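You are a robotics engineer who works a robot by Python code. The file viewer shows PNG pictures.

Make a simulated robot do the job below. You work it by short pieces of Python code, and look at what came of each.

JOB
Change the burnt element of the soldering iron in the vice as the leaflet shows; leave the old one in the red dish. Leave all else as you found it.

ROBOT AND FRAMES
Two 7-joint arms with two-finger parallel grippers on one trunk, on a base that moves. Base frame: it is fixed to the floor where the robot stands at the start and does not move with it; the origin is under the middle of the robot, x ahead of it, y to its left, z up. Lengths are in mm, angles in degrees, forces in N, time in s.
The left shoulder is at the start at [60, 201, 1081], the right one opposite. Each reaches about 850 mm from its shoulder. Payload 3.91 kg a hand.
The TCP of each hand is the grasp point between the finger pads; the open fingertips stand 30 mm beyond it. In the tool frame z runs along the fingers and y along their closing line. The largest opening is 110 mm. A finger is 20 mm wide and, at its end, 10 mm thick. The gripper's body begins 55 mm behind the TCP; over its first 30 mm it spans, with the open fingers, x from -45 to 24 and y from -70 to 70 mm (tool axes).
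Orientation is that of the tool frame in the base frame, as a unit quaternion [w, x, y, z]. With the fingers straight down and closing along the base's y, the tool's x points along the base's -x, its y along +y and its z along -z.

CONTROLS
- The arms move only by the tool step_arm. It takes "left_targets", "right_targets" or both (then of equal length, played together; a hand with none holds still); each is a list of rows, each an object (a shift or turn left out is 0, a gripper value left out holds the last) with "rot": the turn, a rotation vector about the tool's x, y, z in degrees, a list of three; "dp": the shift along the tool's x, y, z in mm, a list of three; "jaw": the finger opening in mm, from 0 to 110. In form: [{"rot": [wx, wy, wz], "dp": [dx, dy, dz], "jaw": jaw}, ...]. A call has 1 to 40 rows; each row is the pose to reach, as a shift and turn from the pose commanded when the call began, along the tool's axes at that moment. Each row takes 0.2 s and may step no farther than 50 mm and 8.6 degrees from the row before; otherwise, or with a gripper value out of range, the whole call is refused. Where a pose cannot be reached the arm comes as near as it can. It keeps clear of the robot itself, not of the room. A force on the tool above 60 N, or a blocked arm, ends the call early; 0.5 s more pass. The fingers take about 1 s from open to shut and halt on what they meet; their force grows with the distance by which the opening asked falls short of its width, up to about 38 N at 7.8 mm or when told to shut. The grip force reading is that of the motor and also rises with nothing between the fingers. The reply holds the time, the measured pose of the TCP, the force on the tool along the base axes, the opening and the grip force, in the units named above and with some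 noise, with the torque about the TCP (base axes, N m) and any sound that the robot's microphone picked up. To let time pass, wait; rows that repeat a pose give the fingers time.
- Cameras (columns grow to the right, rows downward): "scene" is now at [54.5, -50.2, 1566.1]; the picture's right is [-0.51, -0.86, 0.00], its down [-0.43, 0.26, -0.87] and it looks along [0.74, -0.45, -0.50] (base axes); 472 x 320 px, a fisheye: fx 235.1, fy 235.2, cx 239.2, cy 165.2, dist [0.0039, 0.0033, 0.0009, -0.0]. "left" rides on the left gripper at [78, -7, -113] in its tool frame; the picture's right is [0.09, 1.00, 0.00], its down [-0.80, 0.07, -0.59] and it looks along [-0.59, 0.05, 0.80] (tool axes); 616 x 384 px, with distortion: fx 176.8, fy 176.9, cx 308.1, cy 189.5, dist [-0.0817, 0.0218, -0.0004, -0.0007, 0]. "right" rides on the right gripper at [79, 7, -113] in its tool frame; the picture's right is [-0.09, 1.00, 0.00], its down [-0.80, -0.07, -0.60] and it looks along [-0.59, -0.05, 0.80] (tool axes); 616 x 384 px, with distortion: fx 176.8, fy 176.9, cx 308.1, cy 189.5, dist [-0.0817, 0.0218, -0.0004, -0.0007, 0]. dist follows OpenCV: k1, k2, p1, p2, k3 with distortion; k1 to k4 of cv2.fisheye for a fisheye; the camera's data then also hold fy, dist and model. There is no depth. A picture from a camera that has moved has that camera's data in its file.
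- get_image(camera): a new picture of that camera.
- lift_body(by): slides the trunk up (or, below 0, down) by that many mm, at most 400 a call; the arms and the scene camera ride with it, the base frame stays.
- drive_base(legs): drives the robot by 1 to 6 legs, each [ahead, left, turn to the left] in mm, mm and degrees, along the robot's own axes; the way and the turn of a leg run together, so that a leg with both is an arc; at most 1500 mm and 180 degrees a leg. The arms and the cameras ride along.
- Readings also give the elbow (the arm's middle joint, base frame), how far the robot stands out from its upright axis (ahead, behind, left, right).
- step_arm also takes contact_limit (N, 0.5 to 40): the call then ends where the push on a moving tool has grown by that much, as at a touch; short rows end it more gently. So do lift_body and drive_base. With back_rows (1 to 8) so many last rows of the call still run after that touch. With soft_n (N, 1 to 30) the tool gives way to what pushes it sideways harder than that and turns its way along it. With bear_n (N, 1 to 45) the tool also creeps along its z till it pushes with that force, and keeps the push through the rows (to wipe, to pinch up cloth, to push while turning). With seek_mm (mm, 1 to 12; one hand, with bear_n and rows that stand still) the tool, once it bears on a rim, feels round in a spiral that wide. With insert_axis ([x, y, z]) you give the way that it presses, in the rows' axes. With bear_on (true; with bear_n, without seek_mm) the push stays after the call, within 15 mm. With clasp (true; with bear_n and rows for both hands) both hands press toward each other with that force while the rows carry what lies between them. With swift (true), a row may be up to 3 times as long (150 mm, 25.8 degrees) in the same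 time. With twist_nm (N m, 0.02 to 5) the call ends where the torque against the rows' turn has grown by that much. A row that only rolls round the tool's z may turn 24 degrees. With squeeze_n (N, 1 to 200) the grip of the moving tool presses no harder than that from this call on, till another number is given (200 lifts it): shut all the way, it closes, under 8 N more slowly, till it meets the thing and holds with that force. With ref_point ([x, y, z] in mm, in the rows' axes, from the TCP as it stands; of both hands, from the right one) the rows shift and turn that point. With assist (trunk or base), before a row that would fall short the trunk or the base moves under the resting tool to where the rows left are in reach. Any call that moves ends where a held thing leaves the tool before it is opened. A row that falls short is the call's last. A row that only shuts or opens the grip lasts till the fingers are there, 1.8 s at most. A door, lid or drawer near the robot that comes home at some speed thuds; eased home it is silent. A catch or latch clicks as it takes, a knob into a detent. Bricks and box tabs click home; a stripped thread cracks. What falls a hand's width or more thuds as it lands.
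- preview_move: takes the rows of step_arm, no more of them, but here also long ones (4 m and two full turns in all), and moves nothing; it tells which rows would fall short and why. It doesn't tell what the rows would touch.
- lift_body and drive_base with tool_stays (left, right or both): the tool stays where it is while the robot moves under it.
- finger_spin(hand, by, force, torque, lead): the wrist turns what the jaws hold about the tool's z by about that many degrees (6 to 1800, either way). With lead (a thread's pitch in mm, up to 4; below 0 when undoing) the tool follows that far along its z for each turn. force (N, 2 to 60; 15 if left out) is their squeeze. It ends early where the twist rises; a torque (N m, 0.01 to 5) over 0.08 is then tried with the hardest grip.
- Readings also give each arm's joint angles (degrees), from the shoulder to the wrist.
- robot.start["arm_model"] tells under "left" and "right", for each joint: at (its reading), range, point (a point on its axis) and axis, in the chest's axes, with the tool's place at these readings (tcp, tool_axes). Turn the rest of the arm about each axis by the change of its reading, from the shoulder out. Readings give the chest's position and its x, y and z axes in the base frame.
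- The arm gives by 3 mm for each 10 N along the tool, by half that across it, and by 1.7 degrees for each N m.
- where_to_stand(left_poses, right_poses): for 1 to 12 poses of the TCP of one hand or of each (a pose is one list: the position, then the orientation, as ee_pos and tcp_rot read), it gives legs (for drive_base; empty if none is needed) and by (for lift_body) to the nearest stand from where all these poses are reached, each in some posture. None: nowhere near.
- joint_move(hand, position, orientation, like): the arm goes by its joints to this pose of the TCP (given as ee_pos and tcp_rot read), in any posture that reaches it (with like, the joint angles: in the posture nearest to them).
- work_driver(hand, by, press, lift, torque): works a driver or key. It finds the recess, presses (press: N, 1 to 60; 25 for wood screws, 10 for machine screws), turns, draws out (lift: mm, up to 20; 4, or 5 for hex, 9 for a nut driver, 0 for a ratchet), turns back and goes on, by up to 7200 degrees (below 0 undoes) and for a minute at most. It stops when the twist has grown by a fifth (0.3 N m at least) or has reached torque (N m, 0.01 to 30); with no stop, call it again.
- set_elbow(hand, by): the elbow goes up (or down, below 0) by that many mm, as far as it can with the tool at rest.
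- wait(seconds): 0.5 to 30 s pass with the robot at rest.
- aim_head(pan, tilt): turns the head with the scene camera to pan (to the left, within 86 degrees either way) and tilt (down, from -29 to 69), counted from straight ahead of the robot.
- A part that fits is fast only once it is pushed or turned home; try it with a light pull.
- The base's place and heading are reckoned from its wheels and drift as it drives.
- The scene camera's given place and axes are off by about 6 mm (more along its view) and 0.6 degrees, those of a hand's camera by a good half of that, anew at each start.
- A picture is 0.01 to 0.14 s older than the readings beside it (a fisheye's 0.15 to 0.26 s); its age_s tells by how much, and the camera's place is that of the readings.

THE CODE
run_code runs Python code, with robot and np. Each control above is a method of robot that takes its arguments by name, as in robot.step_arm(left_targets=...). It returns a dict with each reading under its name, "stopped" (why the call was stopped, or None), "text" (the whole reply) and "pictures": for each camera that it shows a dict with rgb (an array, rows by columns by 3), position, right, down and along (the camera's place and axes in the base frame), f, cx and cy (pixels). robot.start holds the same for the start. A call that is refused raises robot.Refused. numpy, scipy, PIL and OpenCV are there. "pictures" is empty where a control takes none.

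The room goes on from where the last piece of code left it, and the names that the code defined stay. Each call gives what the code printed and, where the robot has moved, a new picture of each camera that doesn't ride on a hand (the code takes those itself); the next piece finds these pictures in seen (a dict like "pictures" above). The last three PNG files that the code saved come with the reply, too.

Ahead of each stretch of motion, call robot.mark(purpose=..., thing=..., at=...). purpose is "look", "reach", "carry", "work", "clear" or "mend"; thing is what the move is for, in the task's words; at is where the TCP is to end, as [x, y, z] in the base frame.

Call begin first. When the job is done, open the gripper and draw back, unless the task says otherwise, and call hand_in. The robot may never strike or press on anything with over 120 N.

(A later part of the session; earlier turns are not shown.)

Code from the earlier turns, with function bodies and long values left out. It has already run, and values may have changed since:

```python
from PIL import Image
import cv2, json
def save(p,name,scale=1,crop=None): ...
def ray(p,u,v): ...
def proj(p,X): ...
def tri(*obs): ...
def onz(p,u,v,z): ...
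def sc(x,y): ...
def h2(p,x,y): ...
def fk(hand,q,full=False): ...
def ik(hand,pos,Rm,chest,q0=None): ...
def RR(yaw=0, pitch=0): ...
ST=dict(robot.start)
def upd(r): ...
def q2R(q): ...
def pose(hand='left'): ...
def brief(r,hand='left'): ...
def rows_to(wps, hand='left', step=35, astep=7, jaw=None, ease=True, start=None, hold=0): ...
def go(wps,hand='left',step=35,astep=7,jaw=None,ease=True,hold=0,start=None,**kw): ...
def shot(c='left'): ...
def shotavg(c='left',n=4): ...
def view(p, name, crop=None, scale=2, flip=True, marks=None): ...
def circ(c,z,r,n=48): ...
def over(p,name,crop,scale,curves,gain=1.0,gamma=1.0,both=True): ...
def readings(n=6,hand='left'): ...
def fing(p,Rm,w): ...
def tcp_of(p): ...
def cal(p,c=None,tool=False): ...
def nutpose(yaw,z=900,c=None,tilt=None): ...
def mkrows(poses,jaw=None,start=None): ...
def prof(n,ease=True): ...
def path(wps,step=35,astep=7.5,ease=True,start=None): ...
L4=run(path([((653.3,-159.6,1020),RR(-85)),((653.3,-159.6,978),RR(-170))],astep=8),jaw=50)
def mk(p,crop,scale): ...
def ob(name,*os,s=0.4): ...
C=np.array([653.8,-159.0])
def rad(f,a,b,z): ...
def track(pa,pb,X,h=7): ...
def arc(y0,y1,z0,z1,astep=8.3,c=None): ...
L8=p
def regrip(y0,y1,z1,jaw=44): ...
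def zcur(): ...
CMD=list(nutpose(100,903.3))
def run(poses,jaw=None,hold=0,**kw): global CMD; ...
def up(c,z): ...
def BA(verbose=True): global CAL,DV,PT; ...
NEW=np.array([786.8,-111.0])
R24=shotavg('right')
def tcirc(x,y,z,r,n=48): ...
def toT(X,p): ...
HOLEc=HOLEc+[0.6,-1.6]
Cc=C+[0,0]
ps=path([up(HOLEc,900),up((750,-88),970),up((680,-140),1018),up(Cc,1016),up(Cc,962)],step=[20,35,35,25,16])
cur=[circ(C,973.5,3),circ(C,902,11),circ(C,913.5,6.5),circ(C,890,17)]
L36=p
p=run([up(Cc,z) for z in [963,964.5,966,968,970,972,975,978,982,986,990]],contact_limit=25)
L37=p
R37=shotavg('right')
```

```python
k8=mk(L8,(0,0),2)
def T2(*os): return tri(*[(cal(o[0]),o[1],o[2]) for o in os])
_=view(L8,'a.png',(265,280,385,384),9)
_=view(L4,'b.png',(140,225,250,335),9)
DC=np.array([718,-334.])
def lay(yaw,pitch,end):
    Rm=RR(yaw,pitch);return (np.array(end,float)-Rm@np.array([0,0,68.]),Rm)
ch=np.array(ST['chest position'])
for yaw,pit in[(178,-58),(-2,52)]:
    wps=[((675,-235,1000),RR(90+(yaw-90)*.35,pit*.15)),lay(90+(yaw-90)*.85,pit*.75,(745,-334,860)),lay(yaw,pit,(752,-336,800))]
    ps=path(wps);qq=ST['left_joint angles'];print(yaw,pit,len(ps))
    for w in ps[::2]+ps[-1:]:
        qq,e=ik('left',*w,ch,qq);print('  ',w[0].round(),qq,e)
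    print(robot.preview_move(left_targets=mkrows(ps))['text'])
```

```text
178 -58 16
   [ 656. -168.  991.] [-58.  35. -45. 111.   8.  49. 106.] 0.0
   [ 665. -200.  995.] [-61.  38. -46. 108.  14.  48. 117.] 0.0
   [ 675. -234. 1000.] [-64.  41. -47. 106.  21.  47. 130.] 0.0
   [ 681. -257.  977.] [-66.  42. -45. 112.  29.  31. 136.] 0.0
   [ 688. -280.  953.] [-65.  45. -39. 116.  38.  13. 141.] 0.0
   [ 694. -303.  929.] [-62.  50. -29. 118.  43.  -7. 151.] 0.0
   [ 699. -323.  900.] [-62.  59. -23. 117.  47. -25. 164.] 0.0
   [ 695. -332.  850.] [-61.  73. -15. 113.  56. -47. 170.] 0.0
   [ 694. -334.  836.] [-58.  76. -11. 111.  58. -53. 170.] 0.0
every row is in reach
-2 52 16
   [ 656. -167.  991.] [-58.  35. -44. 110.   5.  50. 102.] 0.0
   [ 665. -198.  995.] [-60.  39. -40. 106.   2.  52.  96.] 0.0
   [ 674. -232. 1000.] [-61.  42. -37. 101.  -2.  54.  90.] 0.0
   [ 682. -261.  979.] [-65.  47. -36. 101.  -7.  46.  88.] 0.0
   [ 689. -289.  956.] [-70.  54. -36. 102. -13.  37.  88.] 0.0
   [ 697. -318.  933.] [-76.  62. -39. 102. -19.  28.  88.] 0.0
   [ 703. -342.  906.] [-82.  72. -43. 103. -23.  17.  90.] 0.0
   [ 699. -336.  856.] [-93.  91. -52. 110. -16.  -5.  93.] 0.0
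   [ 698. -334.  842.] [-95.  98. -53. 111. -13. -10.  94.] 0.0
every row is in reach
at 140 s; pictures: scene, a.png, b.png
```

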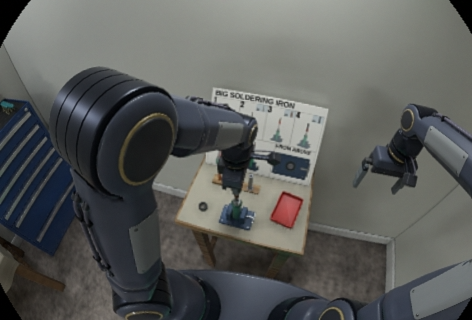

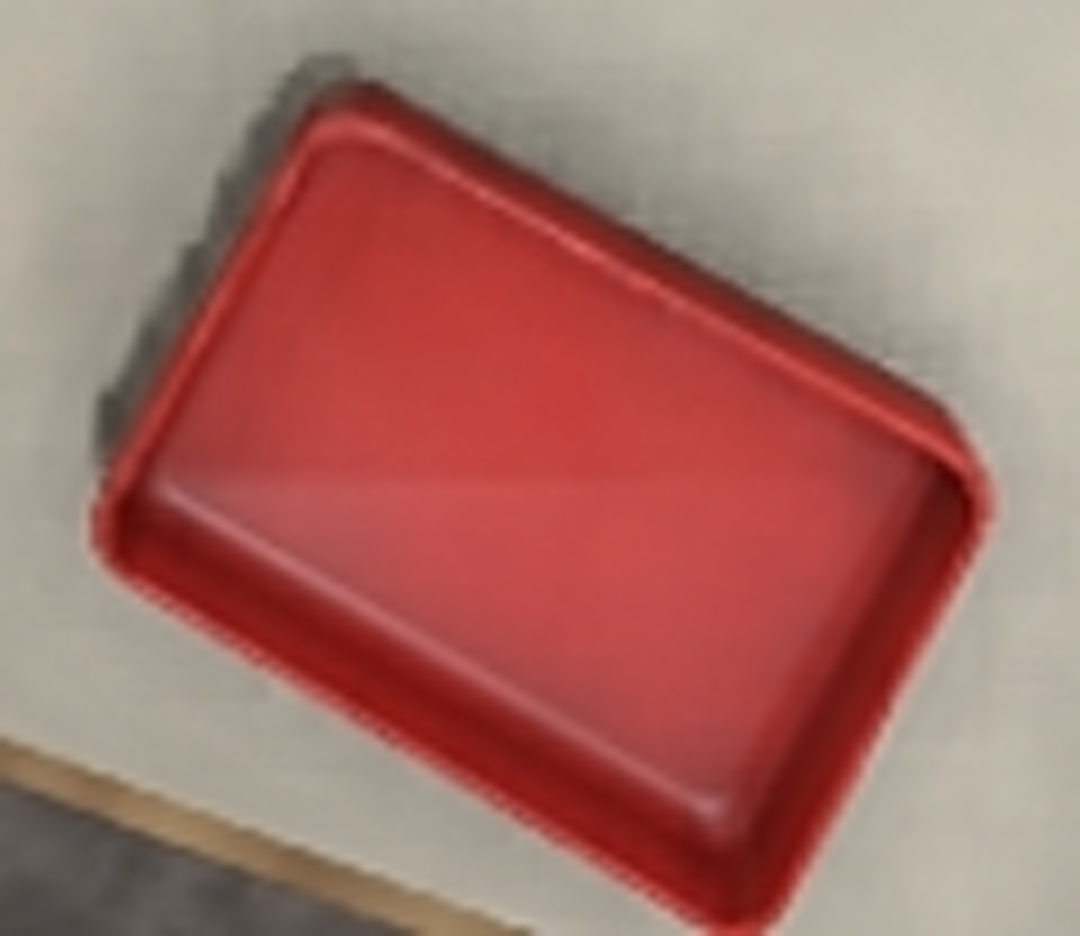

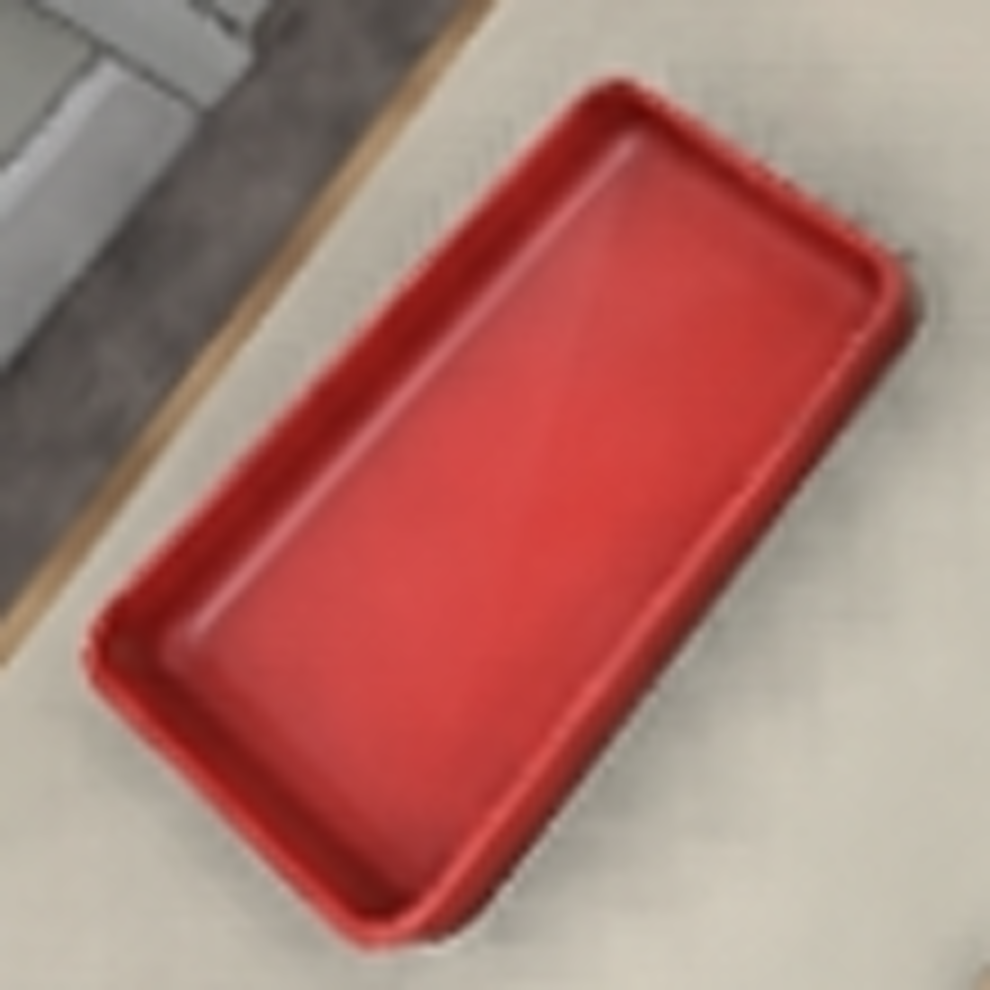

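```python
a8=mk(L8,(265,280),9);b4=mk(L4,(140,225),9)
DK=[T2(a8(335,118),b4(903,275)),T2(a8(988,492),b4(385,940)),T2(a8(750,945),b4(88,658)),T2(a8(98,538),b4(617,82))]
print(DK);DKp=np.array([d[0] for d in DK]);print(DKp.mean(0))
def seg(a,b,n=15): return np.linspace(a,b,n)
OBST={'tbar':seg((675,-219,816),(627,-217,816)),'jaw':np.r_[seg((678,-196,838),(630,-194,838)),seg((678,-180,838),(630,-178,838))],'iron':seg((654,-159,830),(654,-159,902)),
 'sleeve':seg((783,-181,785),(783,-181,862)),'rim':np.vstack([seg(DKp[i],DKp[(i+1)%4]) for i in range(4)]),'table':np.array([[x,y,778] for x in range(570,860,20) for y in range(-400,-200,20)])}
BOX={'body':((-45,-70,-85),(24,70,-55)),'back':((-50,-72,-135),(40,72,-85)),'wrist':((-50,-50,-260),(50,50,-135)),'cam':((55,-32,-140),(103,18,-88)),'fing':((-10,-30,-55),(10,30,30))}
def clear(ps,names=None):
    out={}
    for p,Rm in ps:
        for n,X in OBST.items():
            if names and n not in names: continue
            Y=(X-p)@Rm
            for b,(lo,hi) in BOX.items():
                d=np.linalg.norm(np.maximum(np.maximum(np.array(lo)-Y,Y-np.array(hi)),0),axis=1).min()
                if d<out.get(n,(1e9,))[0]: out[n]=(round(d),b)
    return out
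for yaw,pit in[(160,-55),(150,-52)]:
    end=np.array([748,-346,786.])
    wps=[((668,-215,1000),RR(90+(yaw-90)*.3,pit*.15)),lay(90+(yaw-90)*.85,pit*.8,(738,-338,865)),lay(yaw,pit,end+[0,0,14])]
    ps=path(wps);qq=ST['left_joint angles']
    print(yaw,pit,len(ps),clear(ps+[lay(yaw,pit,end)]))
    print(robot.preview_move(left_targets=mkrows(ps+[lay(yaw,pit,end)]))['text'])
```

```text
[(array([ 669.6, -272.7,  795.3]), [0.6, 0.6]), (array([ 787.1, -304.9,  791.8]), [0.2, 0.2]), (array([ 770.3, -388.2,  784.2]), [1.5, 1.5]), (array([ 649.9, -350.4,  792.3]), [0.8, 0.8])]
[ 719.225 -329.05   790.9  ]
160 -55 14 {'tbar': (19, 'back'), 'jaw': (30, 'back'), 'iron': (54, 'back'), 'sleeve': (117, 'body'), 'rim': (12, 'fing'), 'table': (22, 'fing')}
every row is in reach
150 -52 13 {'tbar': (11, 'body'), 'jaw': (13, 'back'), 'iron': (37, 'back'), 'sleeve': (97, 'body'), 'rim': (15, 'fing'), 'table': (24, 'fing')}
every row is in reach
at 140 s; pictures: scene
```

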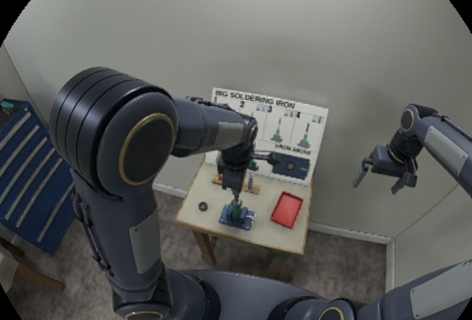

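```python
yaw,pit=165,-54;end=np.array([748,-338,786.])
wps=[((668,-215,1000),RR(90+(yaw-90)*.3,pit*.15)),lay(90+(yaw-90)*.85,pit*.8,(738,-336,865)),lay(yaw,pit,end+[0,0,12])]
ps=path(wps);print(clear(ps+[lay(yaw,pit,end)]))
robot.mark(purpose='carry',thing='burnt element',at=lay(yaw,pit,end)[0].round().tolist())
p=run(ps)
L38=p
f=view(p,'l.png')
p=run([lay(yaw,pit,end+[0,0,d]) for d in np.arange(10,-7,-1.6)],contact_limit=3)
L39=p
f=view(p,'a.png',(228,160,388,290),6)
```

```text
{'tbar': (21, 'body'), 'jaw': (37, 'back'), 'iron': (59, 'fing'), 'sleeve': (119, 'fing'), 'rim': (15, 'fing'), 'table': (22, 'fing')}
t 143.2 stop None | pos [ 695.1 -326.4  840. ] rpy [  0.4  54.1 165.1] F [0.5, 0.7, -0.3] M [-0.04, -0.02, 0.04] w 5.4 gf 23.5 q [-35.9, 70.2, 4.9, 117.5, 36.8, -60.2, 156.3]
   > left joints allow a turn about the tool's z of: [180.0, -90.0]
   cam-TCP [ 695.57 -323.7   840.1 ] err [0.71 0.06 2.13] read err [ 0.24 -2.64  2.03] rot err [-0.13 -0.12 -0.02]
t 145.6 stop stopped in row 10 (left hand): the force on the tool changed by as much as was asked; the commanded pose now lies on the row's line, as far along as the tool got | pos [ 695.2 -325.   827.6] rpy [  0.2  54.  165. ] F [-0.6, -0.3, 0.1] M [-0.03, -0.03, -0.02] w 5.4 gf 22.9 q [-31.9, 72.9, 7.6, 116.7, 34.8, -63.2, 154.3]
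   > left joints allow a turn about the tool's z of: [180.0, -90.0]
   > stopped in row 10 (left hand): the force on the tool changed by as much as was asked; the commanded pose now lies on the row's line, as far along as the tool got
   CMD on line [ 694.86 -323.76  827.57]
   cam-TCP [ 695.88 -323.09  827.52] err [ 1.02  0.67 -0.05] read err [ 0.34 -1.24  0.03] rot err [-0.15  0.01 -0.08]
at 146 s; pictures: scene, l.png, a.png
```

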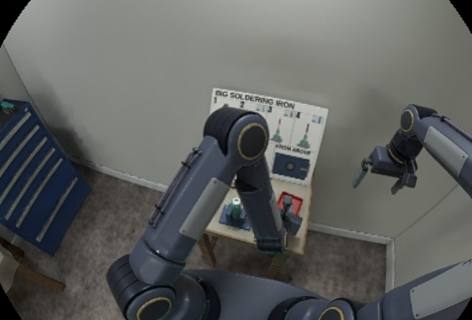

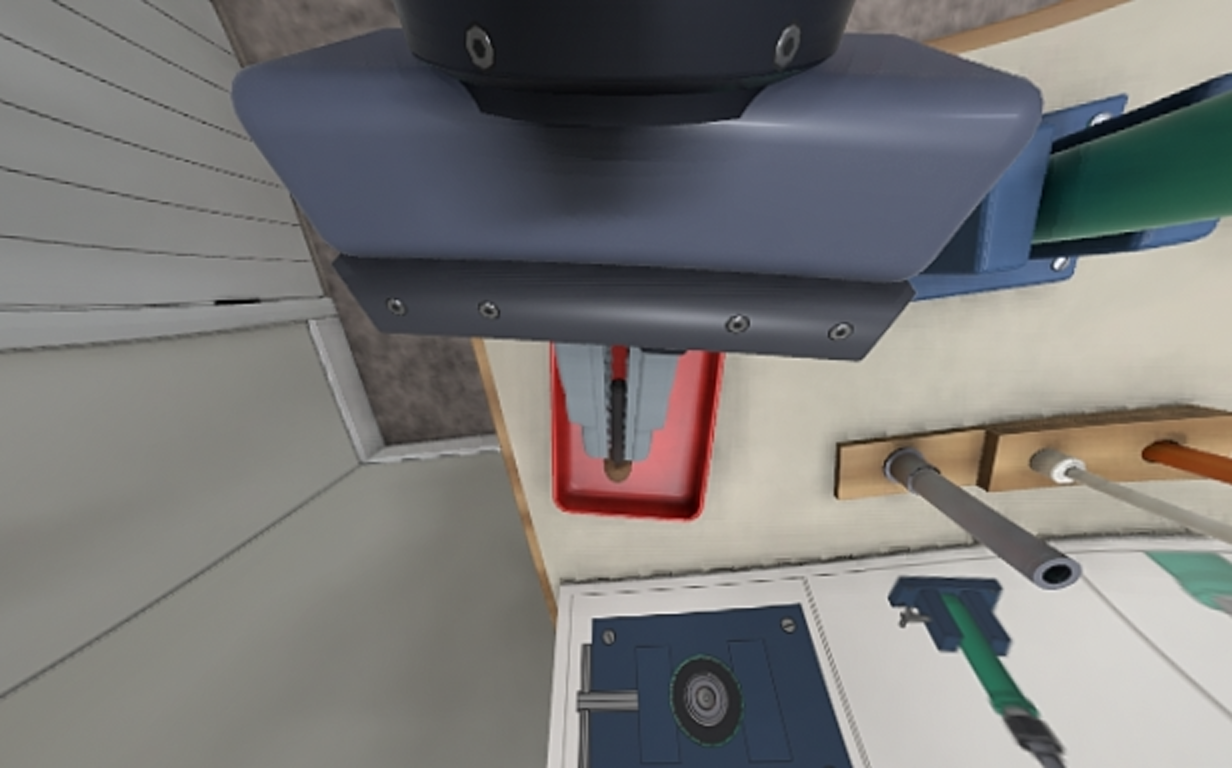

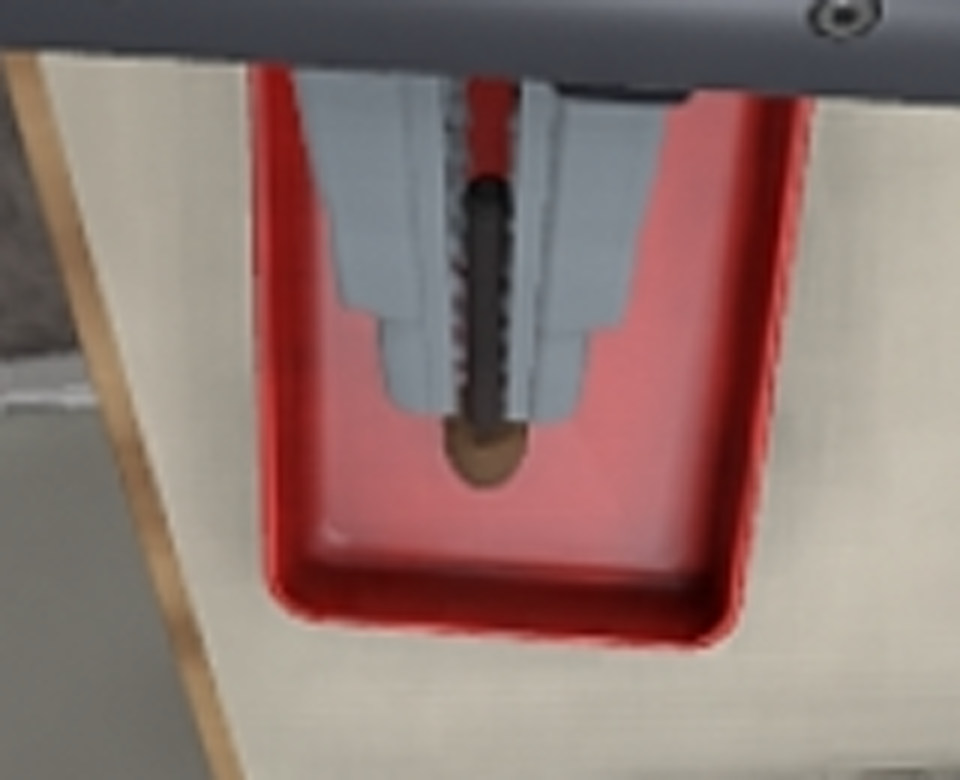

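```python
robot.mark(purpose='clear',thing='burnt element',at=[700,-320,880])
p=run([tuple(CMD)],jaw=24,hold=1)
L40=p
f=view(p,'b.png',(228,160,388,290),6)
NEWc=NEW+[-0.8,0.2]
wps=[((700,-320,880),RR(158,-45)),((755,-225,940),RR(115,-12)),up((784,-125),925),up(NEWc,908),up(NEWc,853)]
ps=path(wps,step=[25,35,35,20,16]);print(len(ps),clear(ps))
robot.mark(purpose='reach',thing='new element',at=[786,-111,853])
p=run(ps)
L41=p
cur=[circ(NEW,863,3),circ(NEW,803.3,6.5),circ(NEW,792,6.5)]
_=over(cal(p),'a.png',(284,176,334,270),12,cur,gamma=1.3)
f=view(p,'l.png')
```

```text
t 146.6 stop None | pos [ 695.4 -324.8  827.2] rpy [  0.3  53.9 165.1] F [-0.2, -1.6, -0.8] M [0.0, -0.03, -0.01] w 23.6 gf 0.0 q [-31.9, 72.9, 7.6, 116.7, 34.8, -63.1, 154.2]
   > left joints allow a turn about the tool's z of: [180.0, -90.0]
   cam-TCP [ 696.13 -322.94  827.05] err [ 1.27  0.83 -0.52] read err [ 0.54 -1.04 -0.37] rot err [-0.09  0.07 -0.07]
19 {'tbar': (29, 'body'), 'jaw': (36, 'back'), 'iron': (46, 'back'), 'sleeve': (41, 'fing'), 'rim': (23, 'fing'), 'table': (35, 'fing')}
t 150.9 stop None | pos [ 786.5 -112.7  852.9] rpy [ 0.2 -0.2 89.8] F [-0.7, -0.2, 0.3] M [-0.02, -0.02, 0.01] w 23.6 gf 0.1 q [-31.9, 61.7, -39.4, 87.8, 21.0, 42.9, 82.8]
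   > left joints allow a turn about the tool's z of: [310.0, -110.0]
   cam-TCP [ 787.21 -109.92  852.69] err [ 1.21  0.88 -0.31] read err [ 0.5 -1.9 -0.1] rot err [0.19 0.19 0.01]
at 151 s; pictures: scene, b.png, a.png, l.png
```

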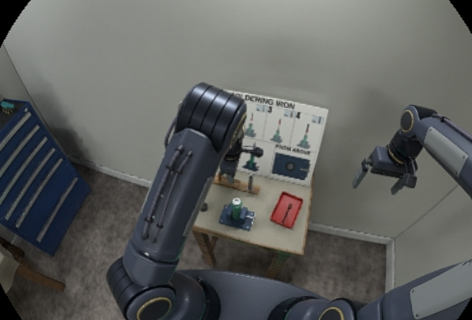

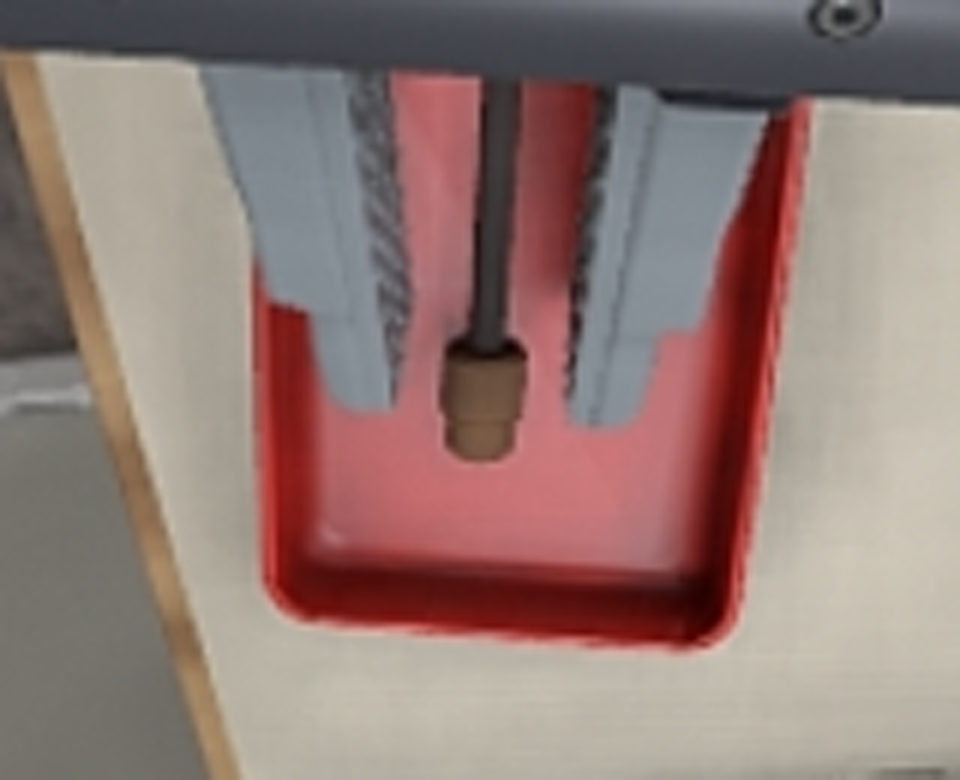

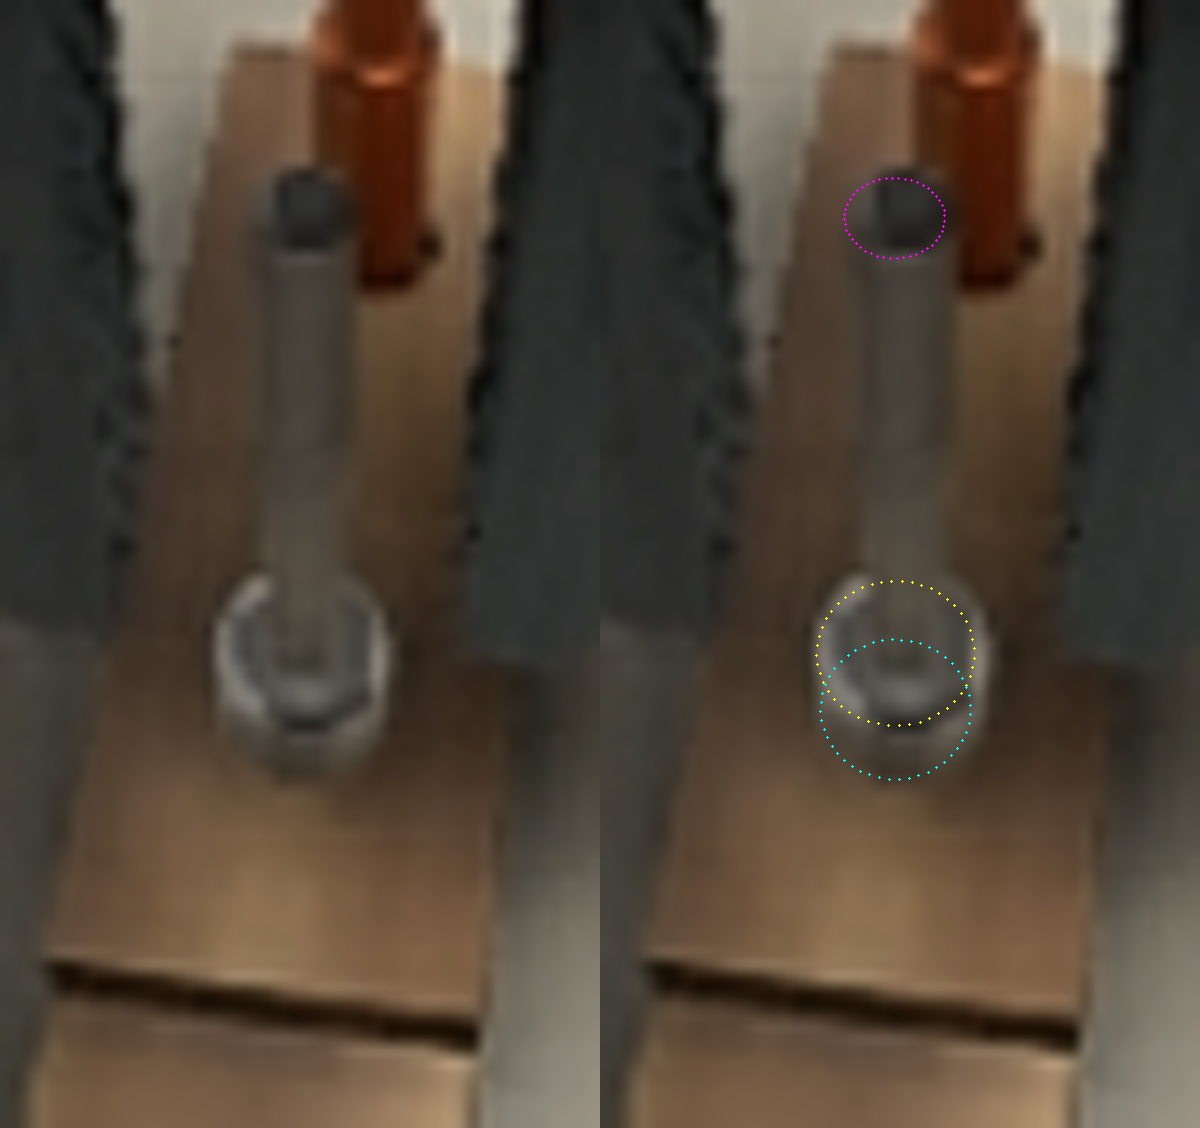

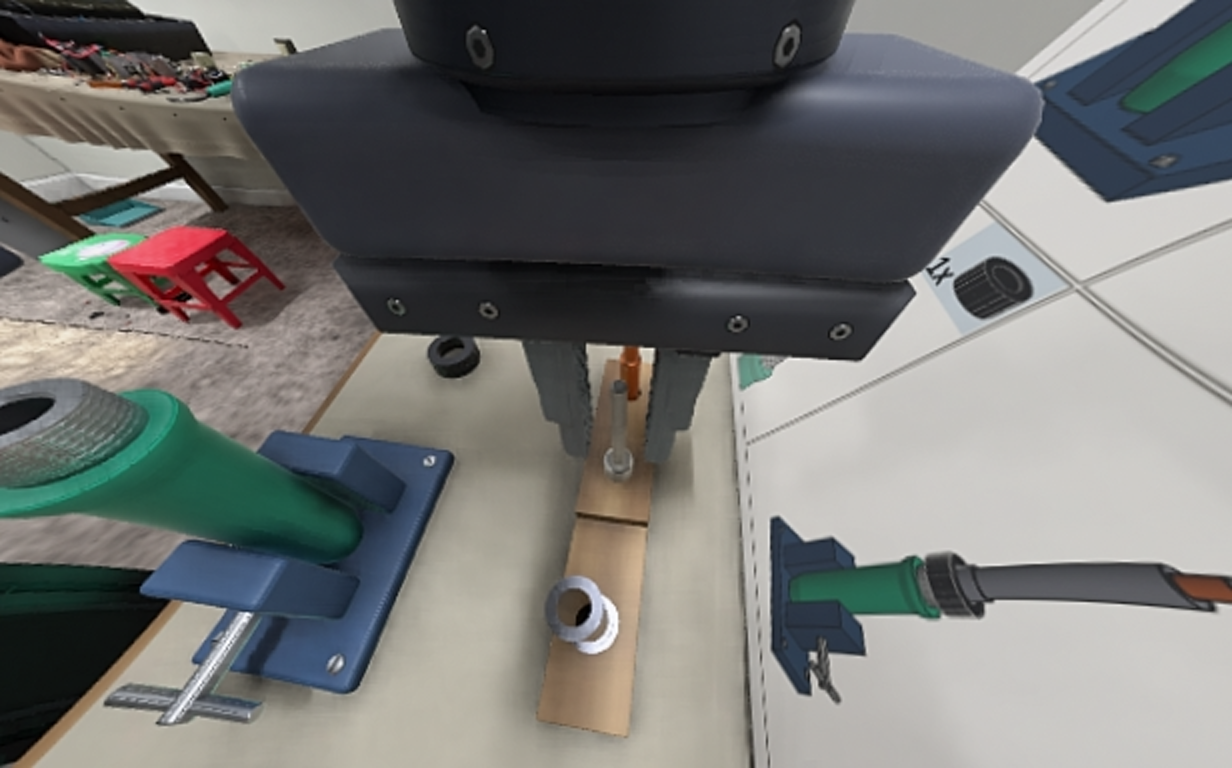

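```python
robot.mark(purpose='carry',thing='new element',at=[654,-159,980])
p=run([tuple(CMD)],jaw=0,squeeze_n=28)
L42=p
p=run([up(NEWc,z) for z in[855,858,862,866,870]],contact_limit=8)
L43=p
_=view(L42,'b.png',(284,176,334,270),10)
if p['r']['stopped'] is None:
    wps=[up(NEWc,925),up((750,-124),985),up((675,-152),1003),up(Cc,995),up(Cc,979)]
    p=run(path(wps,step=[25,35,30,16,10]))
    L44=p
    cur=[tcirc(0,0,-10,3),tcirc(0,0,61.5,6.5),toT(circ(C,902,11),p),toT(circ(C,902,6.2),p)]
    g44=over(cal(p,tool=True),'a.png',(284,176,334,270),12,cur,gamma=0.8)
```

```text
t 152.5 stop None | pos [ 785.8 -113.6  853.5] rpy [-0.2  0.2 90. ] F [0.2, -0.2, 1.6] M [0.0, -0.04, 0.0] w 5.4 gf 23.8 q [-31.9, 61.3, -39.2, 88.3, 21.1, 42.2, 82.4]
   > left joints allow a turn about the tool's z of: [310.0, -110.0]
   cam-TCP [ 785.63 -111.34  852.82] err [-0.37 -0.54 -0.18] read err [-0.2 -2.8  0.5] rot err [-0.18 -0.35 -0.11]
t 153.9 stop None | pos [ 783.2 -111.5  870.4] rpy [-0.1  0.1 90. ] F [0.3, 0.4, -0.9] M [0.0, 0.02, 0.03] w 5.3 gf 22.7 q [-33.2, 59.4, -40.2, 88.7, 20.3, 44.2, 83.0]
   > left joints allow a turn about the tool's z of: [310.0, -110.0]
   cam-TCP [ 784.79 -110.01  871.7 ] err [-1.21  0.79  1.7 ] read err [-2.8 -0.7  0.4] rot err [-0.06 -0.13 -0.1 ]
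t 156.7 stop None | pos [ 653.7 -159.4  979.1] rpy [-0.1  0.1 90. ] F [-0.2, -0.1, -0.2] M [-0.03, 0.0, 0.01] w 5.3 gf 23.1 q [-61.2, 38.4, -49.8, 112.5, 12.5, 47.2, 97.1]
   > left joints allow a turn about the tool's z of: [340.0, -120.0]
   cam-TCP [ 653.68 -157.13  979.35] err [-0.12  1.87  0.35] read err [-0.1 -0.4  0.1] rot err [-0.02 -0.22 -0.1 ]
at 157 s; pictures: scene, b.png, a.png
```

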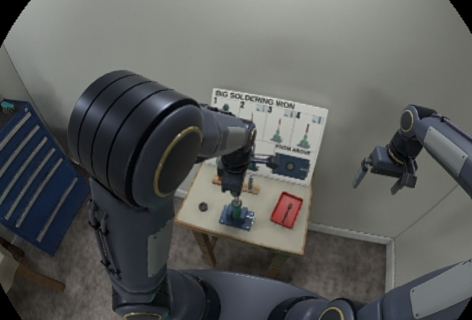

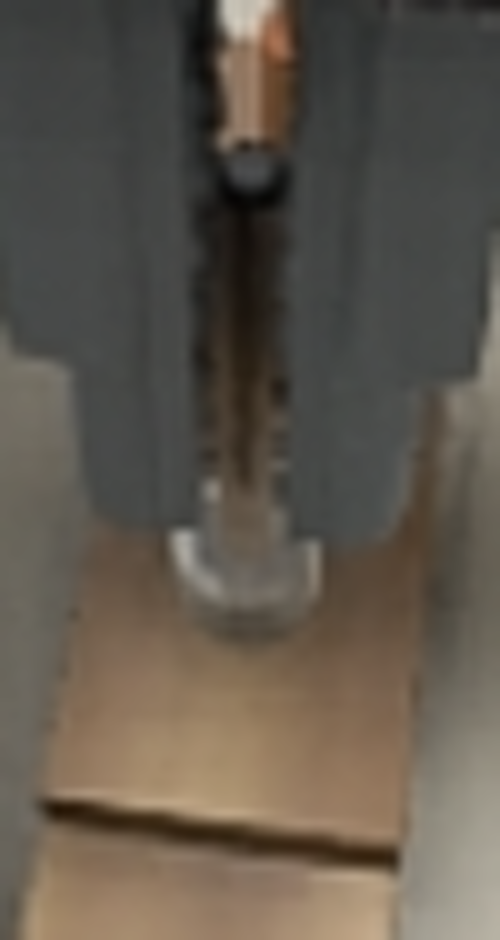

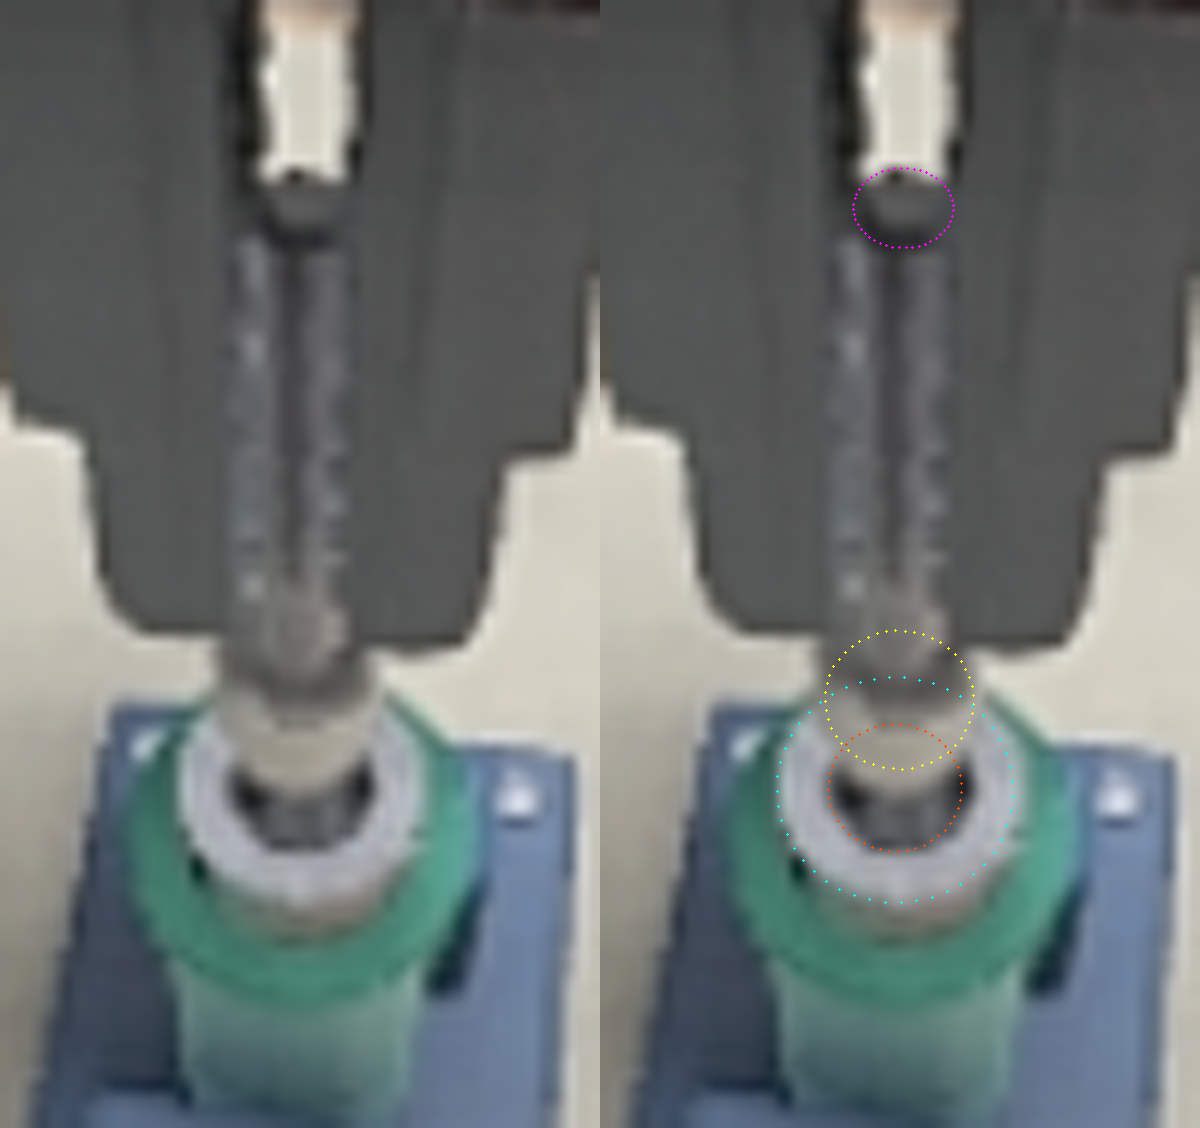

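```python
robot.mark(purpose='work',thing='new element',at=[654,-160,963])
Ce=Cc+[0.3,-0.7]
p=run([up(Ce,z) for z in[977,974.5,972,970.5,969,967.5,966,964.5,963,961.5,960,958.5]],contact_limit=4)
L45=p
cur=[tcirc(0,0,-10,3),tcirc(0,0,61.5,6.5),toT(circ(C,902,11),p),toT(circ(C,902,6.2),p)]
g45=over(cal(p,tool=True),'a.png',(284,176,334,270),12,cur,gamma=0.8)
R45=shotavg('right');_=view(R45,'r.png',(0,260,140,330),10)
```

```text
t 158.5 stop stopped in row 7 (left hand): the force on the tool changed by as much as was asked; the commanded pose now lies on the row's line, as far along as the tool got | pos [ 653.9 -161.7  968.7] rpy [-0.2  0.2 90. ] F [0.8, -1.0, 1.1] M [-0.05, -0.03, 0.0] w 5.3 gf 23.8 q [-60.2, 39.7, -48.7, 112.7, 13.5, 45.5, 96.7]
   > left joints allow a turn about the tool's z of: [330.0, -120.0]
   > stopped in row 7 (left hand): the force on the tool changed by as much as was asked; the commanded pose now lies on the row's line, as far along as the tool got
   CMD on line [ 654.1  -159.7   968.85]
   cam-TCP [ 653.85 -160.9   969.03] err [-0.25 -1.2   0.18] read err [-0.2  -2.   -0.15] rot err [-0.11 -0.18 -0.14]
at 159 s; pictures: scene, a.png, r.png
```

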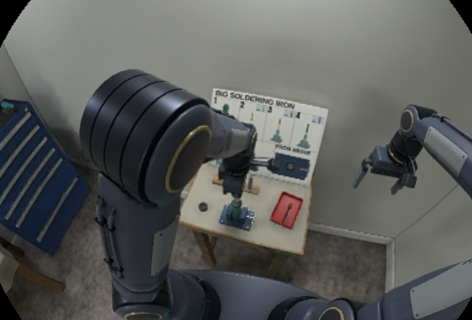

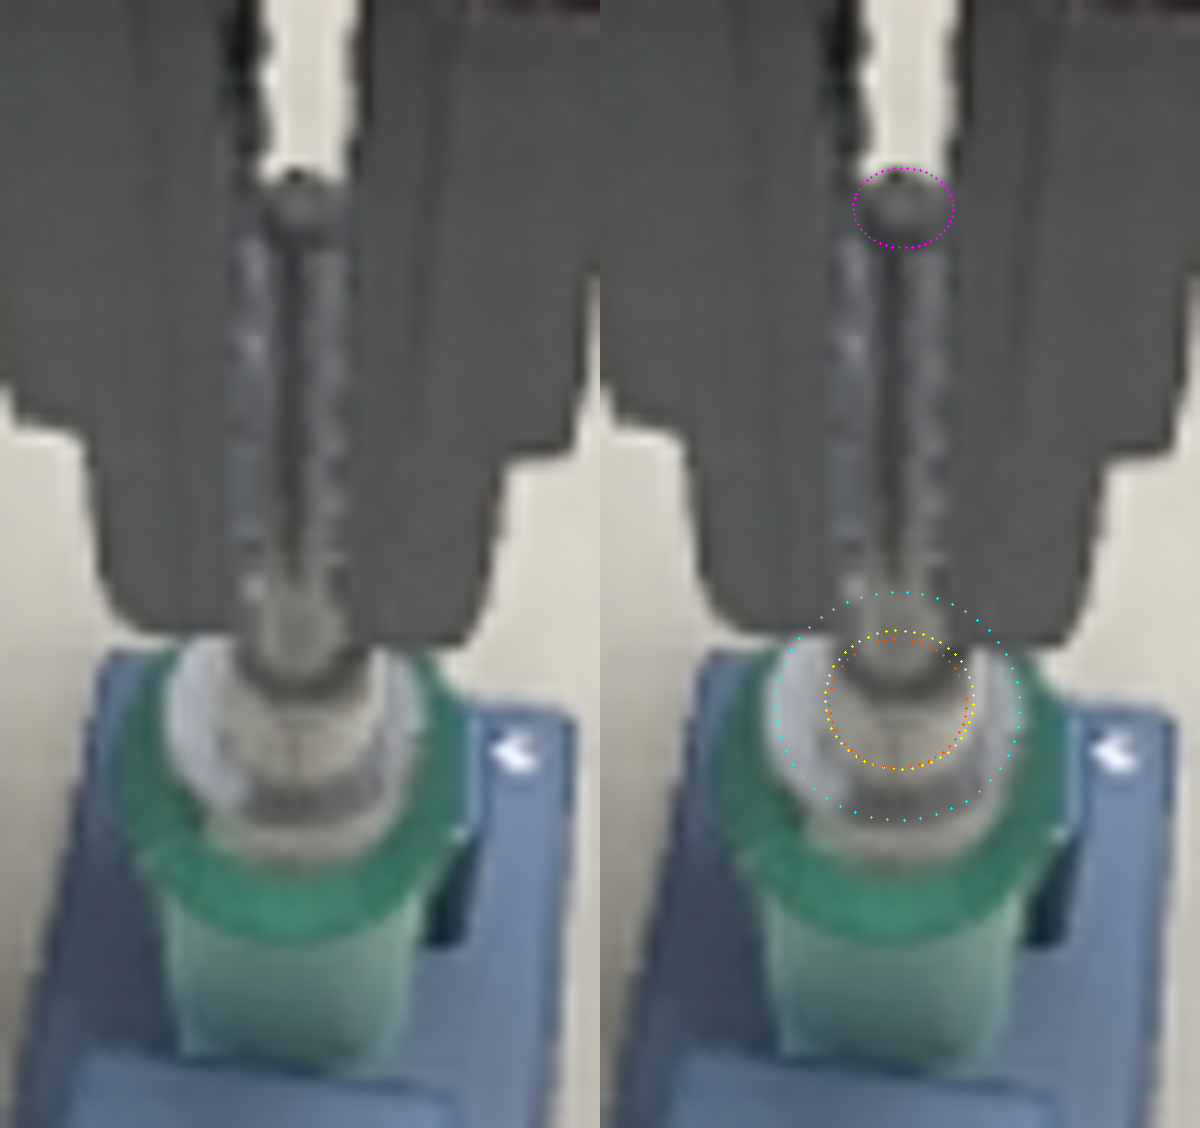

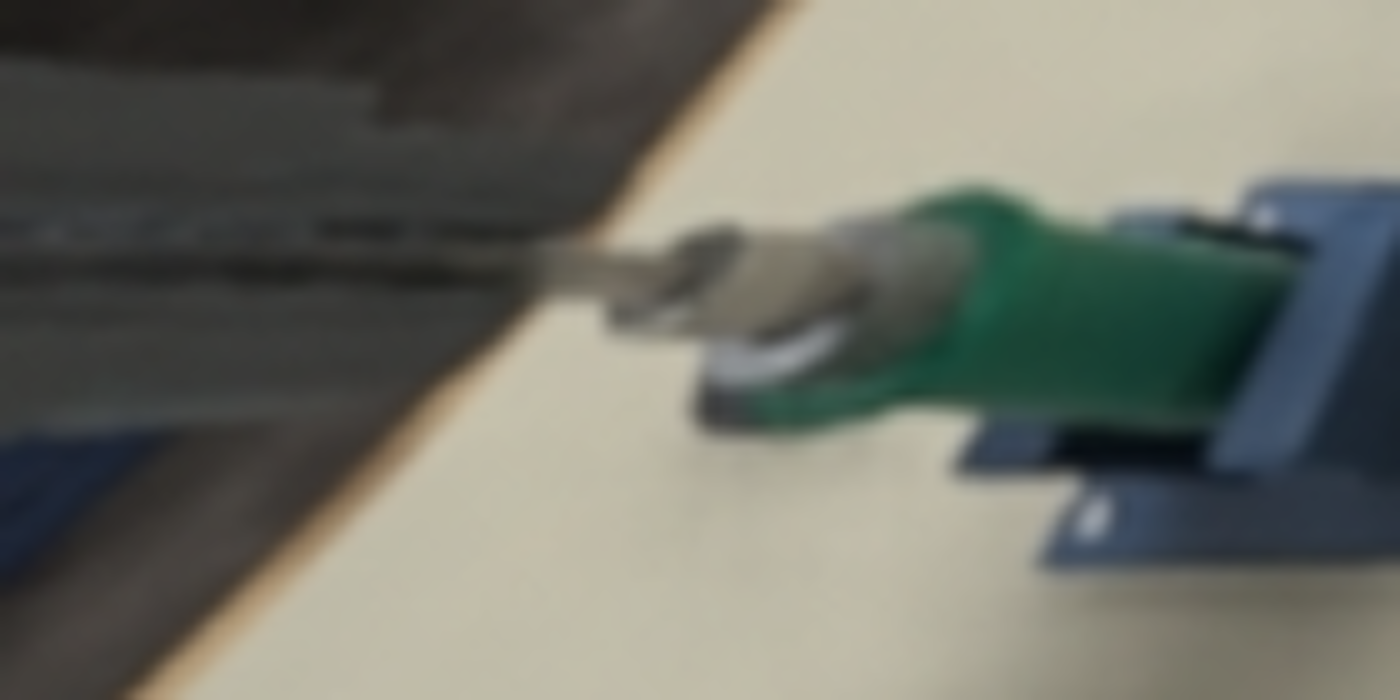

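```python
z=CMD[0][2];Ce2=Ce+[-0.2,1.9]
ps=[up(Ce+(Ce2-Ce)*t,z+0.1-0.6*t) for t in(0.33,0.66,1)]+[up(Ce2,z-d) for d in(1,2,3,4,5,6,7,8)]
p=run(ps,contact_limit=6)
L46=p
cur=[tcirc(0,0,-10,3),tcirc(0,0,61.5,6.5),toT(circ(C,902,11),p),toT(circ(C,902,6.2),p)]
g46=over(cal(p,tool=True),'a.png',(284,176,334,270),12,cur,gamma=0.8)
R46=shotavg('right');_=view(R46,'r.png',(0,260,140,330),10)
```

```text
t 161.2 stop None | pos [ 653.6 -160.2  961.5] rpy [ 0.1 -0.1 89.9] F [-0.6, -0.6, -1.8] M [-0.07, -0.01, -0.01] w 5.3 gf 23.1 q [-59.1, 40.3, -48.1, 113.2, 13.9, 44.5, 96.0]
   > left joints allow a turn about the tool's z of: [330.0, -120.0]
   > heard: snap
   cam-TCP [ 654.33 -158.35  961.69] err [ 0.43 -0.55  0.84] read err [-0.3  -2.4   0.65] rot err [-0.08 -0.04 -0.1 ]
at 161 s; pictures: scene, a.png, r.png
```

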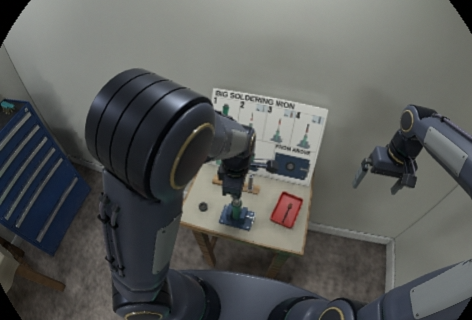

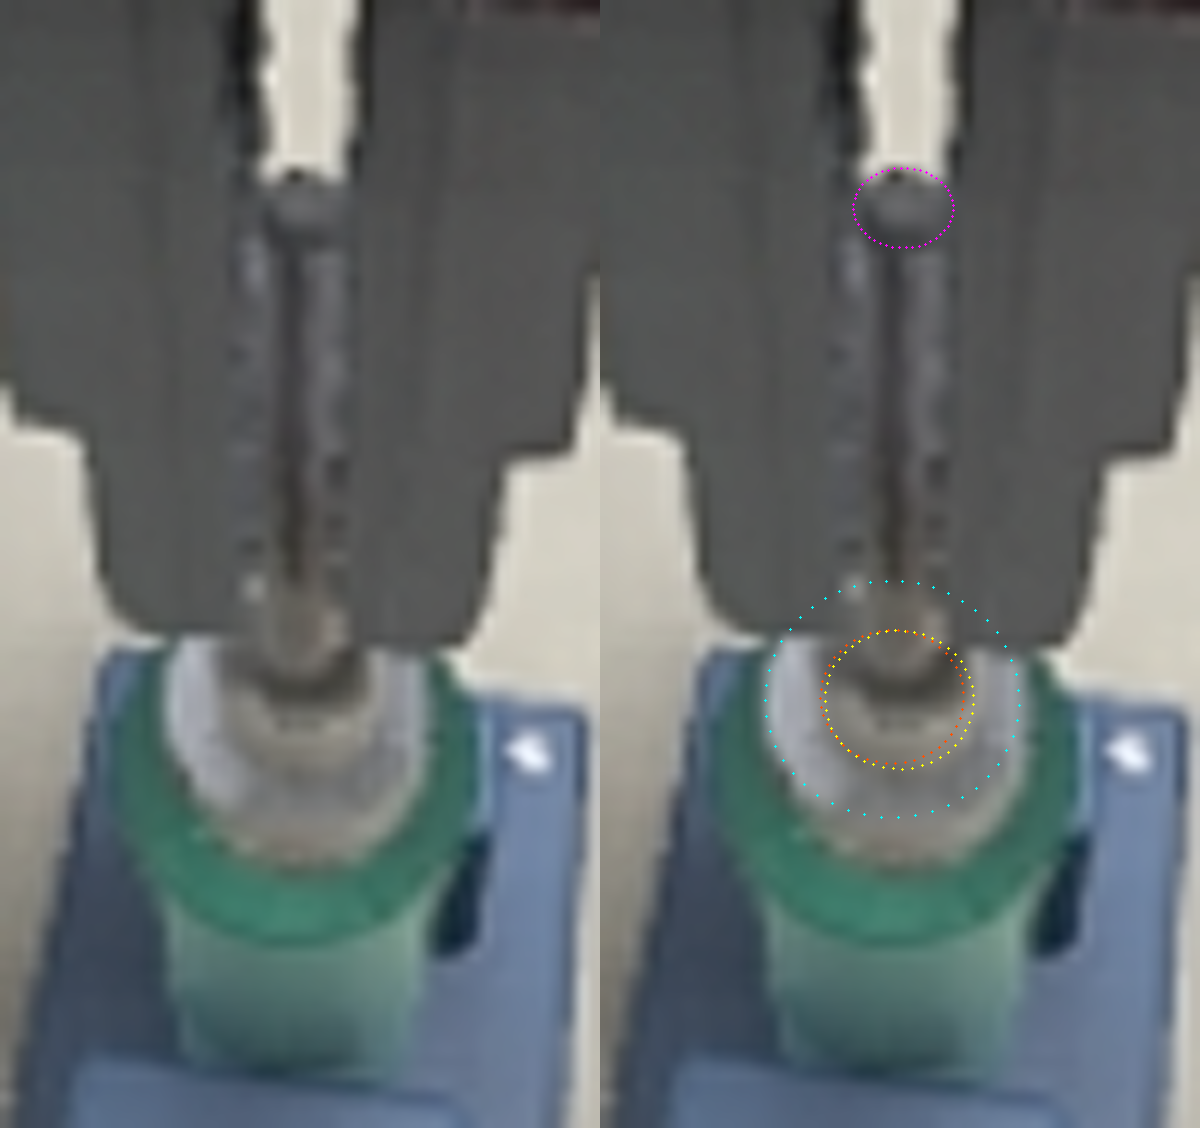

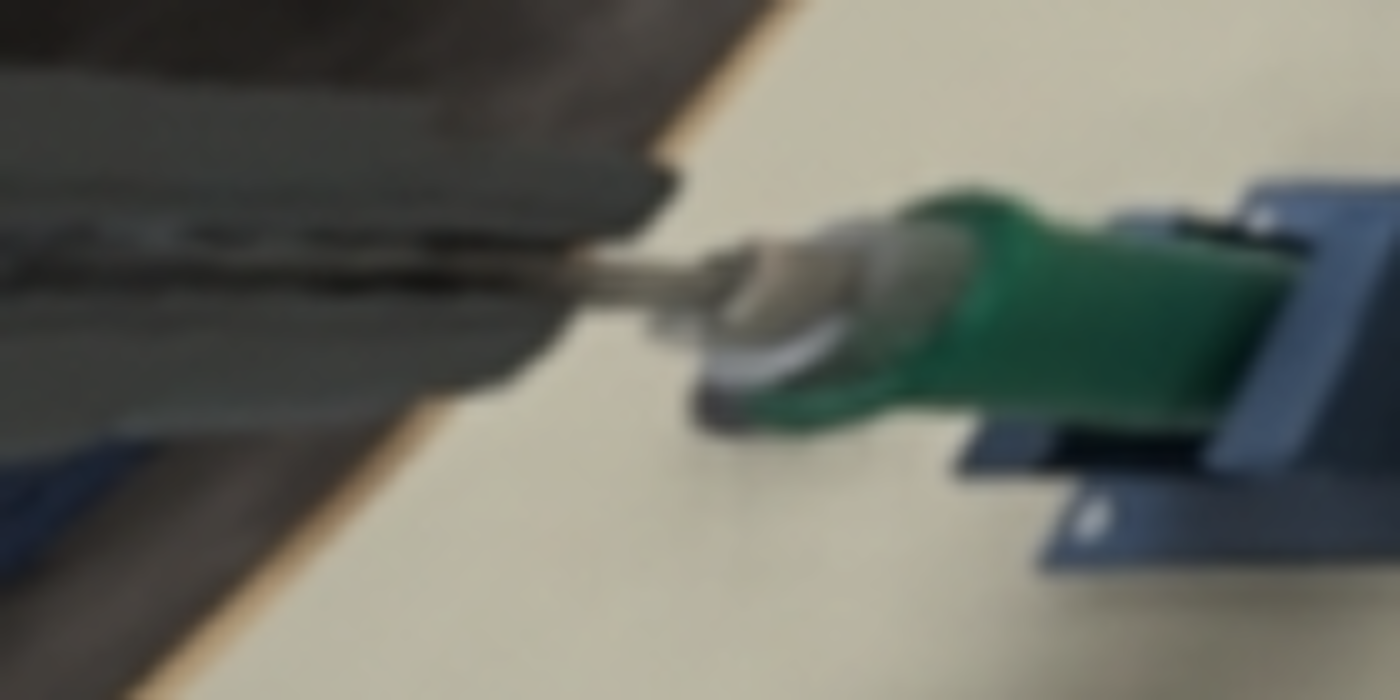

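```python
z=CMD[0][2]
p=run([up(Ce2,z-d) for d in(0.7,1.4,2.1,2.8,3.5,4.2,4.9)],contact_limit=10)
L47=p
```

```text
t 163.1 stop stopped in row 7 (left hand): the force on the tool changed by as much as was asked; the commanded pose now lies on the row's line, as far along as the tool got | pos [ 653.7 -160.1  961.4] rpy [ 0.2  0.  89.9] F [-2.2, -1.0, 2.1] M [-0.06, 0.07, 0.01] w 5.3 gf 23.8 q [-58.9, 40.4, -48.0, 113.0, 14.0, 44.5, 95.9]
   > left joints allow a turn about the tool's z of: [330.0, -120.0]
   > stopped in row 7 (left hand): the force on the tool changed by as much as was asked; the commanded pose now lies on the row's line, as far along as the tool got
   CMD on line [ 653.9  -157.8   960.85]
   cam-TCP [ 654.34 -158.33  961.64] err [ 0.44 -0.53  0.79] read err [-0.2  -2.3   0.55] rot err [-0.12 -0.   -0.1 ]
at 163 s; pictures: scene
```

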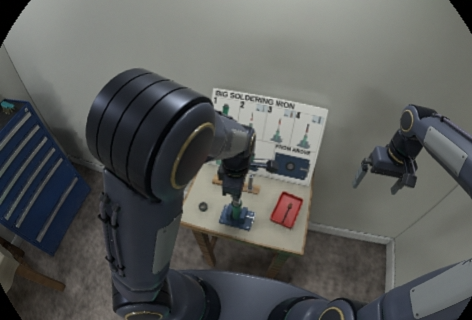

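```python
z=CMD[0][2]
p=run([up(Ce2,z+d) for d in np.arange(0.5,4.1,0.5)],contact_limit=4)
L48=p
R48=shotavg('right')
a=np.vstack([x['rgb'][::-1,::-1][270:315,40:120] for x in(R24,R46,R48)])
Image.fromarray(cv2.resize(a,None,fx=9,fy=9,interpolation=cv2.INTER_CUBIC)).save('r.png')
```

```text
t 164.4 stop stopped in row 4 (left hand): the force on the tool changed by as much as was asked; the commanded pose now lies on the row's line, as far along as the tool got | pos [ 653.5 -160.1  961.4] rpy [ 0.   0.  89.9] F [0.6, -0.4, -2.3] M [-0.07, -0.02, -0.01] w 5.3 gf 23.6 q [-59.1, 40.3, -48.1, 113.3, 14.0, 44.3, 96.0]
   > left joints allow a turn about the tool's z of: [330.0, -120.0]
   > stopped in row 4 (left hand): the force on the tool changed by as much as was asked; the commanded pose now lies on the row's line, as far along as the tool got
   CMD on line [ 653.9  -157.8   961.51]
   cam-TCP [ 654.2  -158.3   961.64] err [ 0.3  -0.5   0.12] read err [-0.4  -2.3  -0.11] rot err [-0.11 -0.14 -0.09]
at 164 s; pictures: scene, r.png
```

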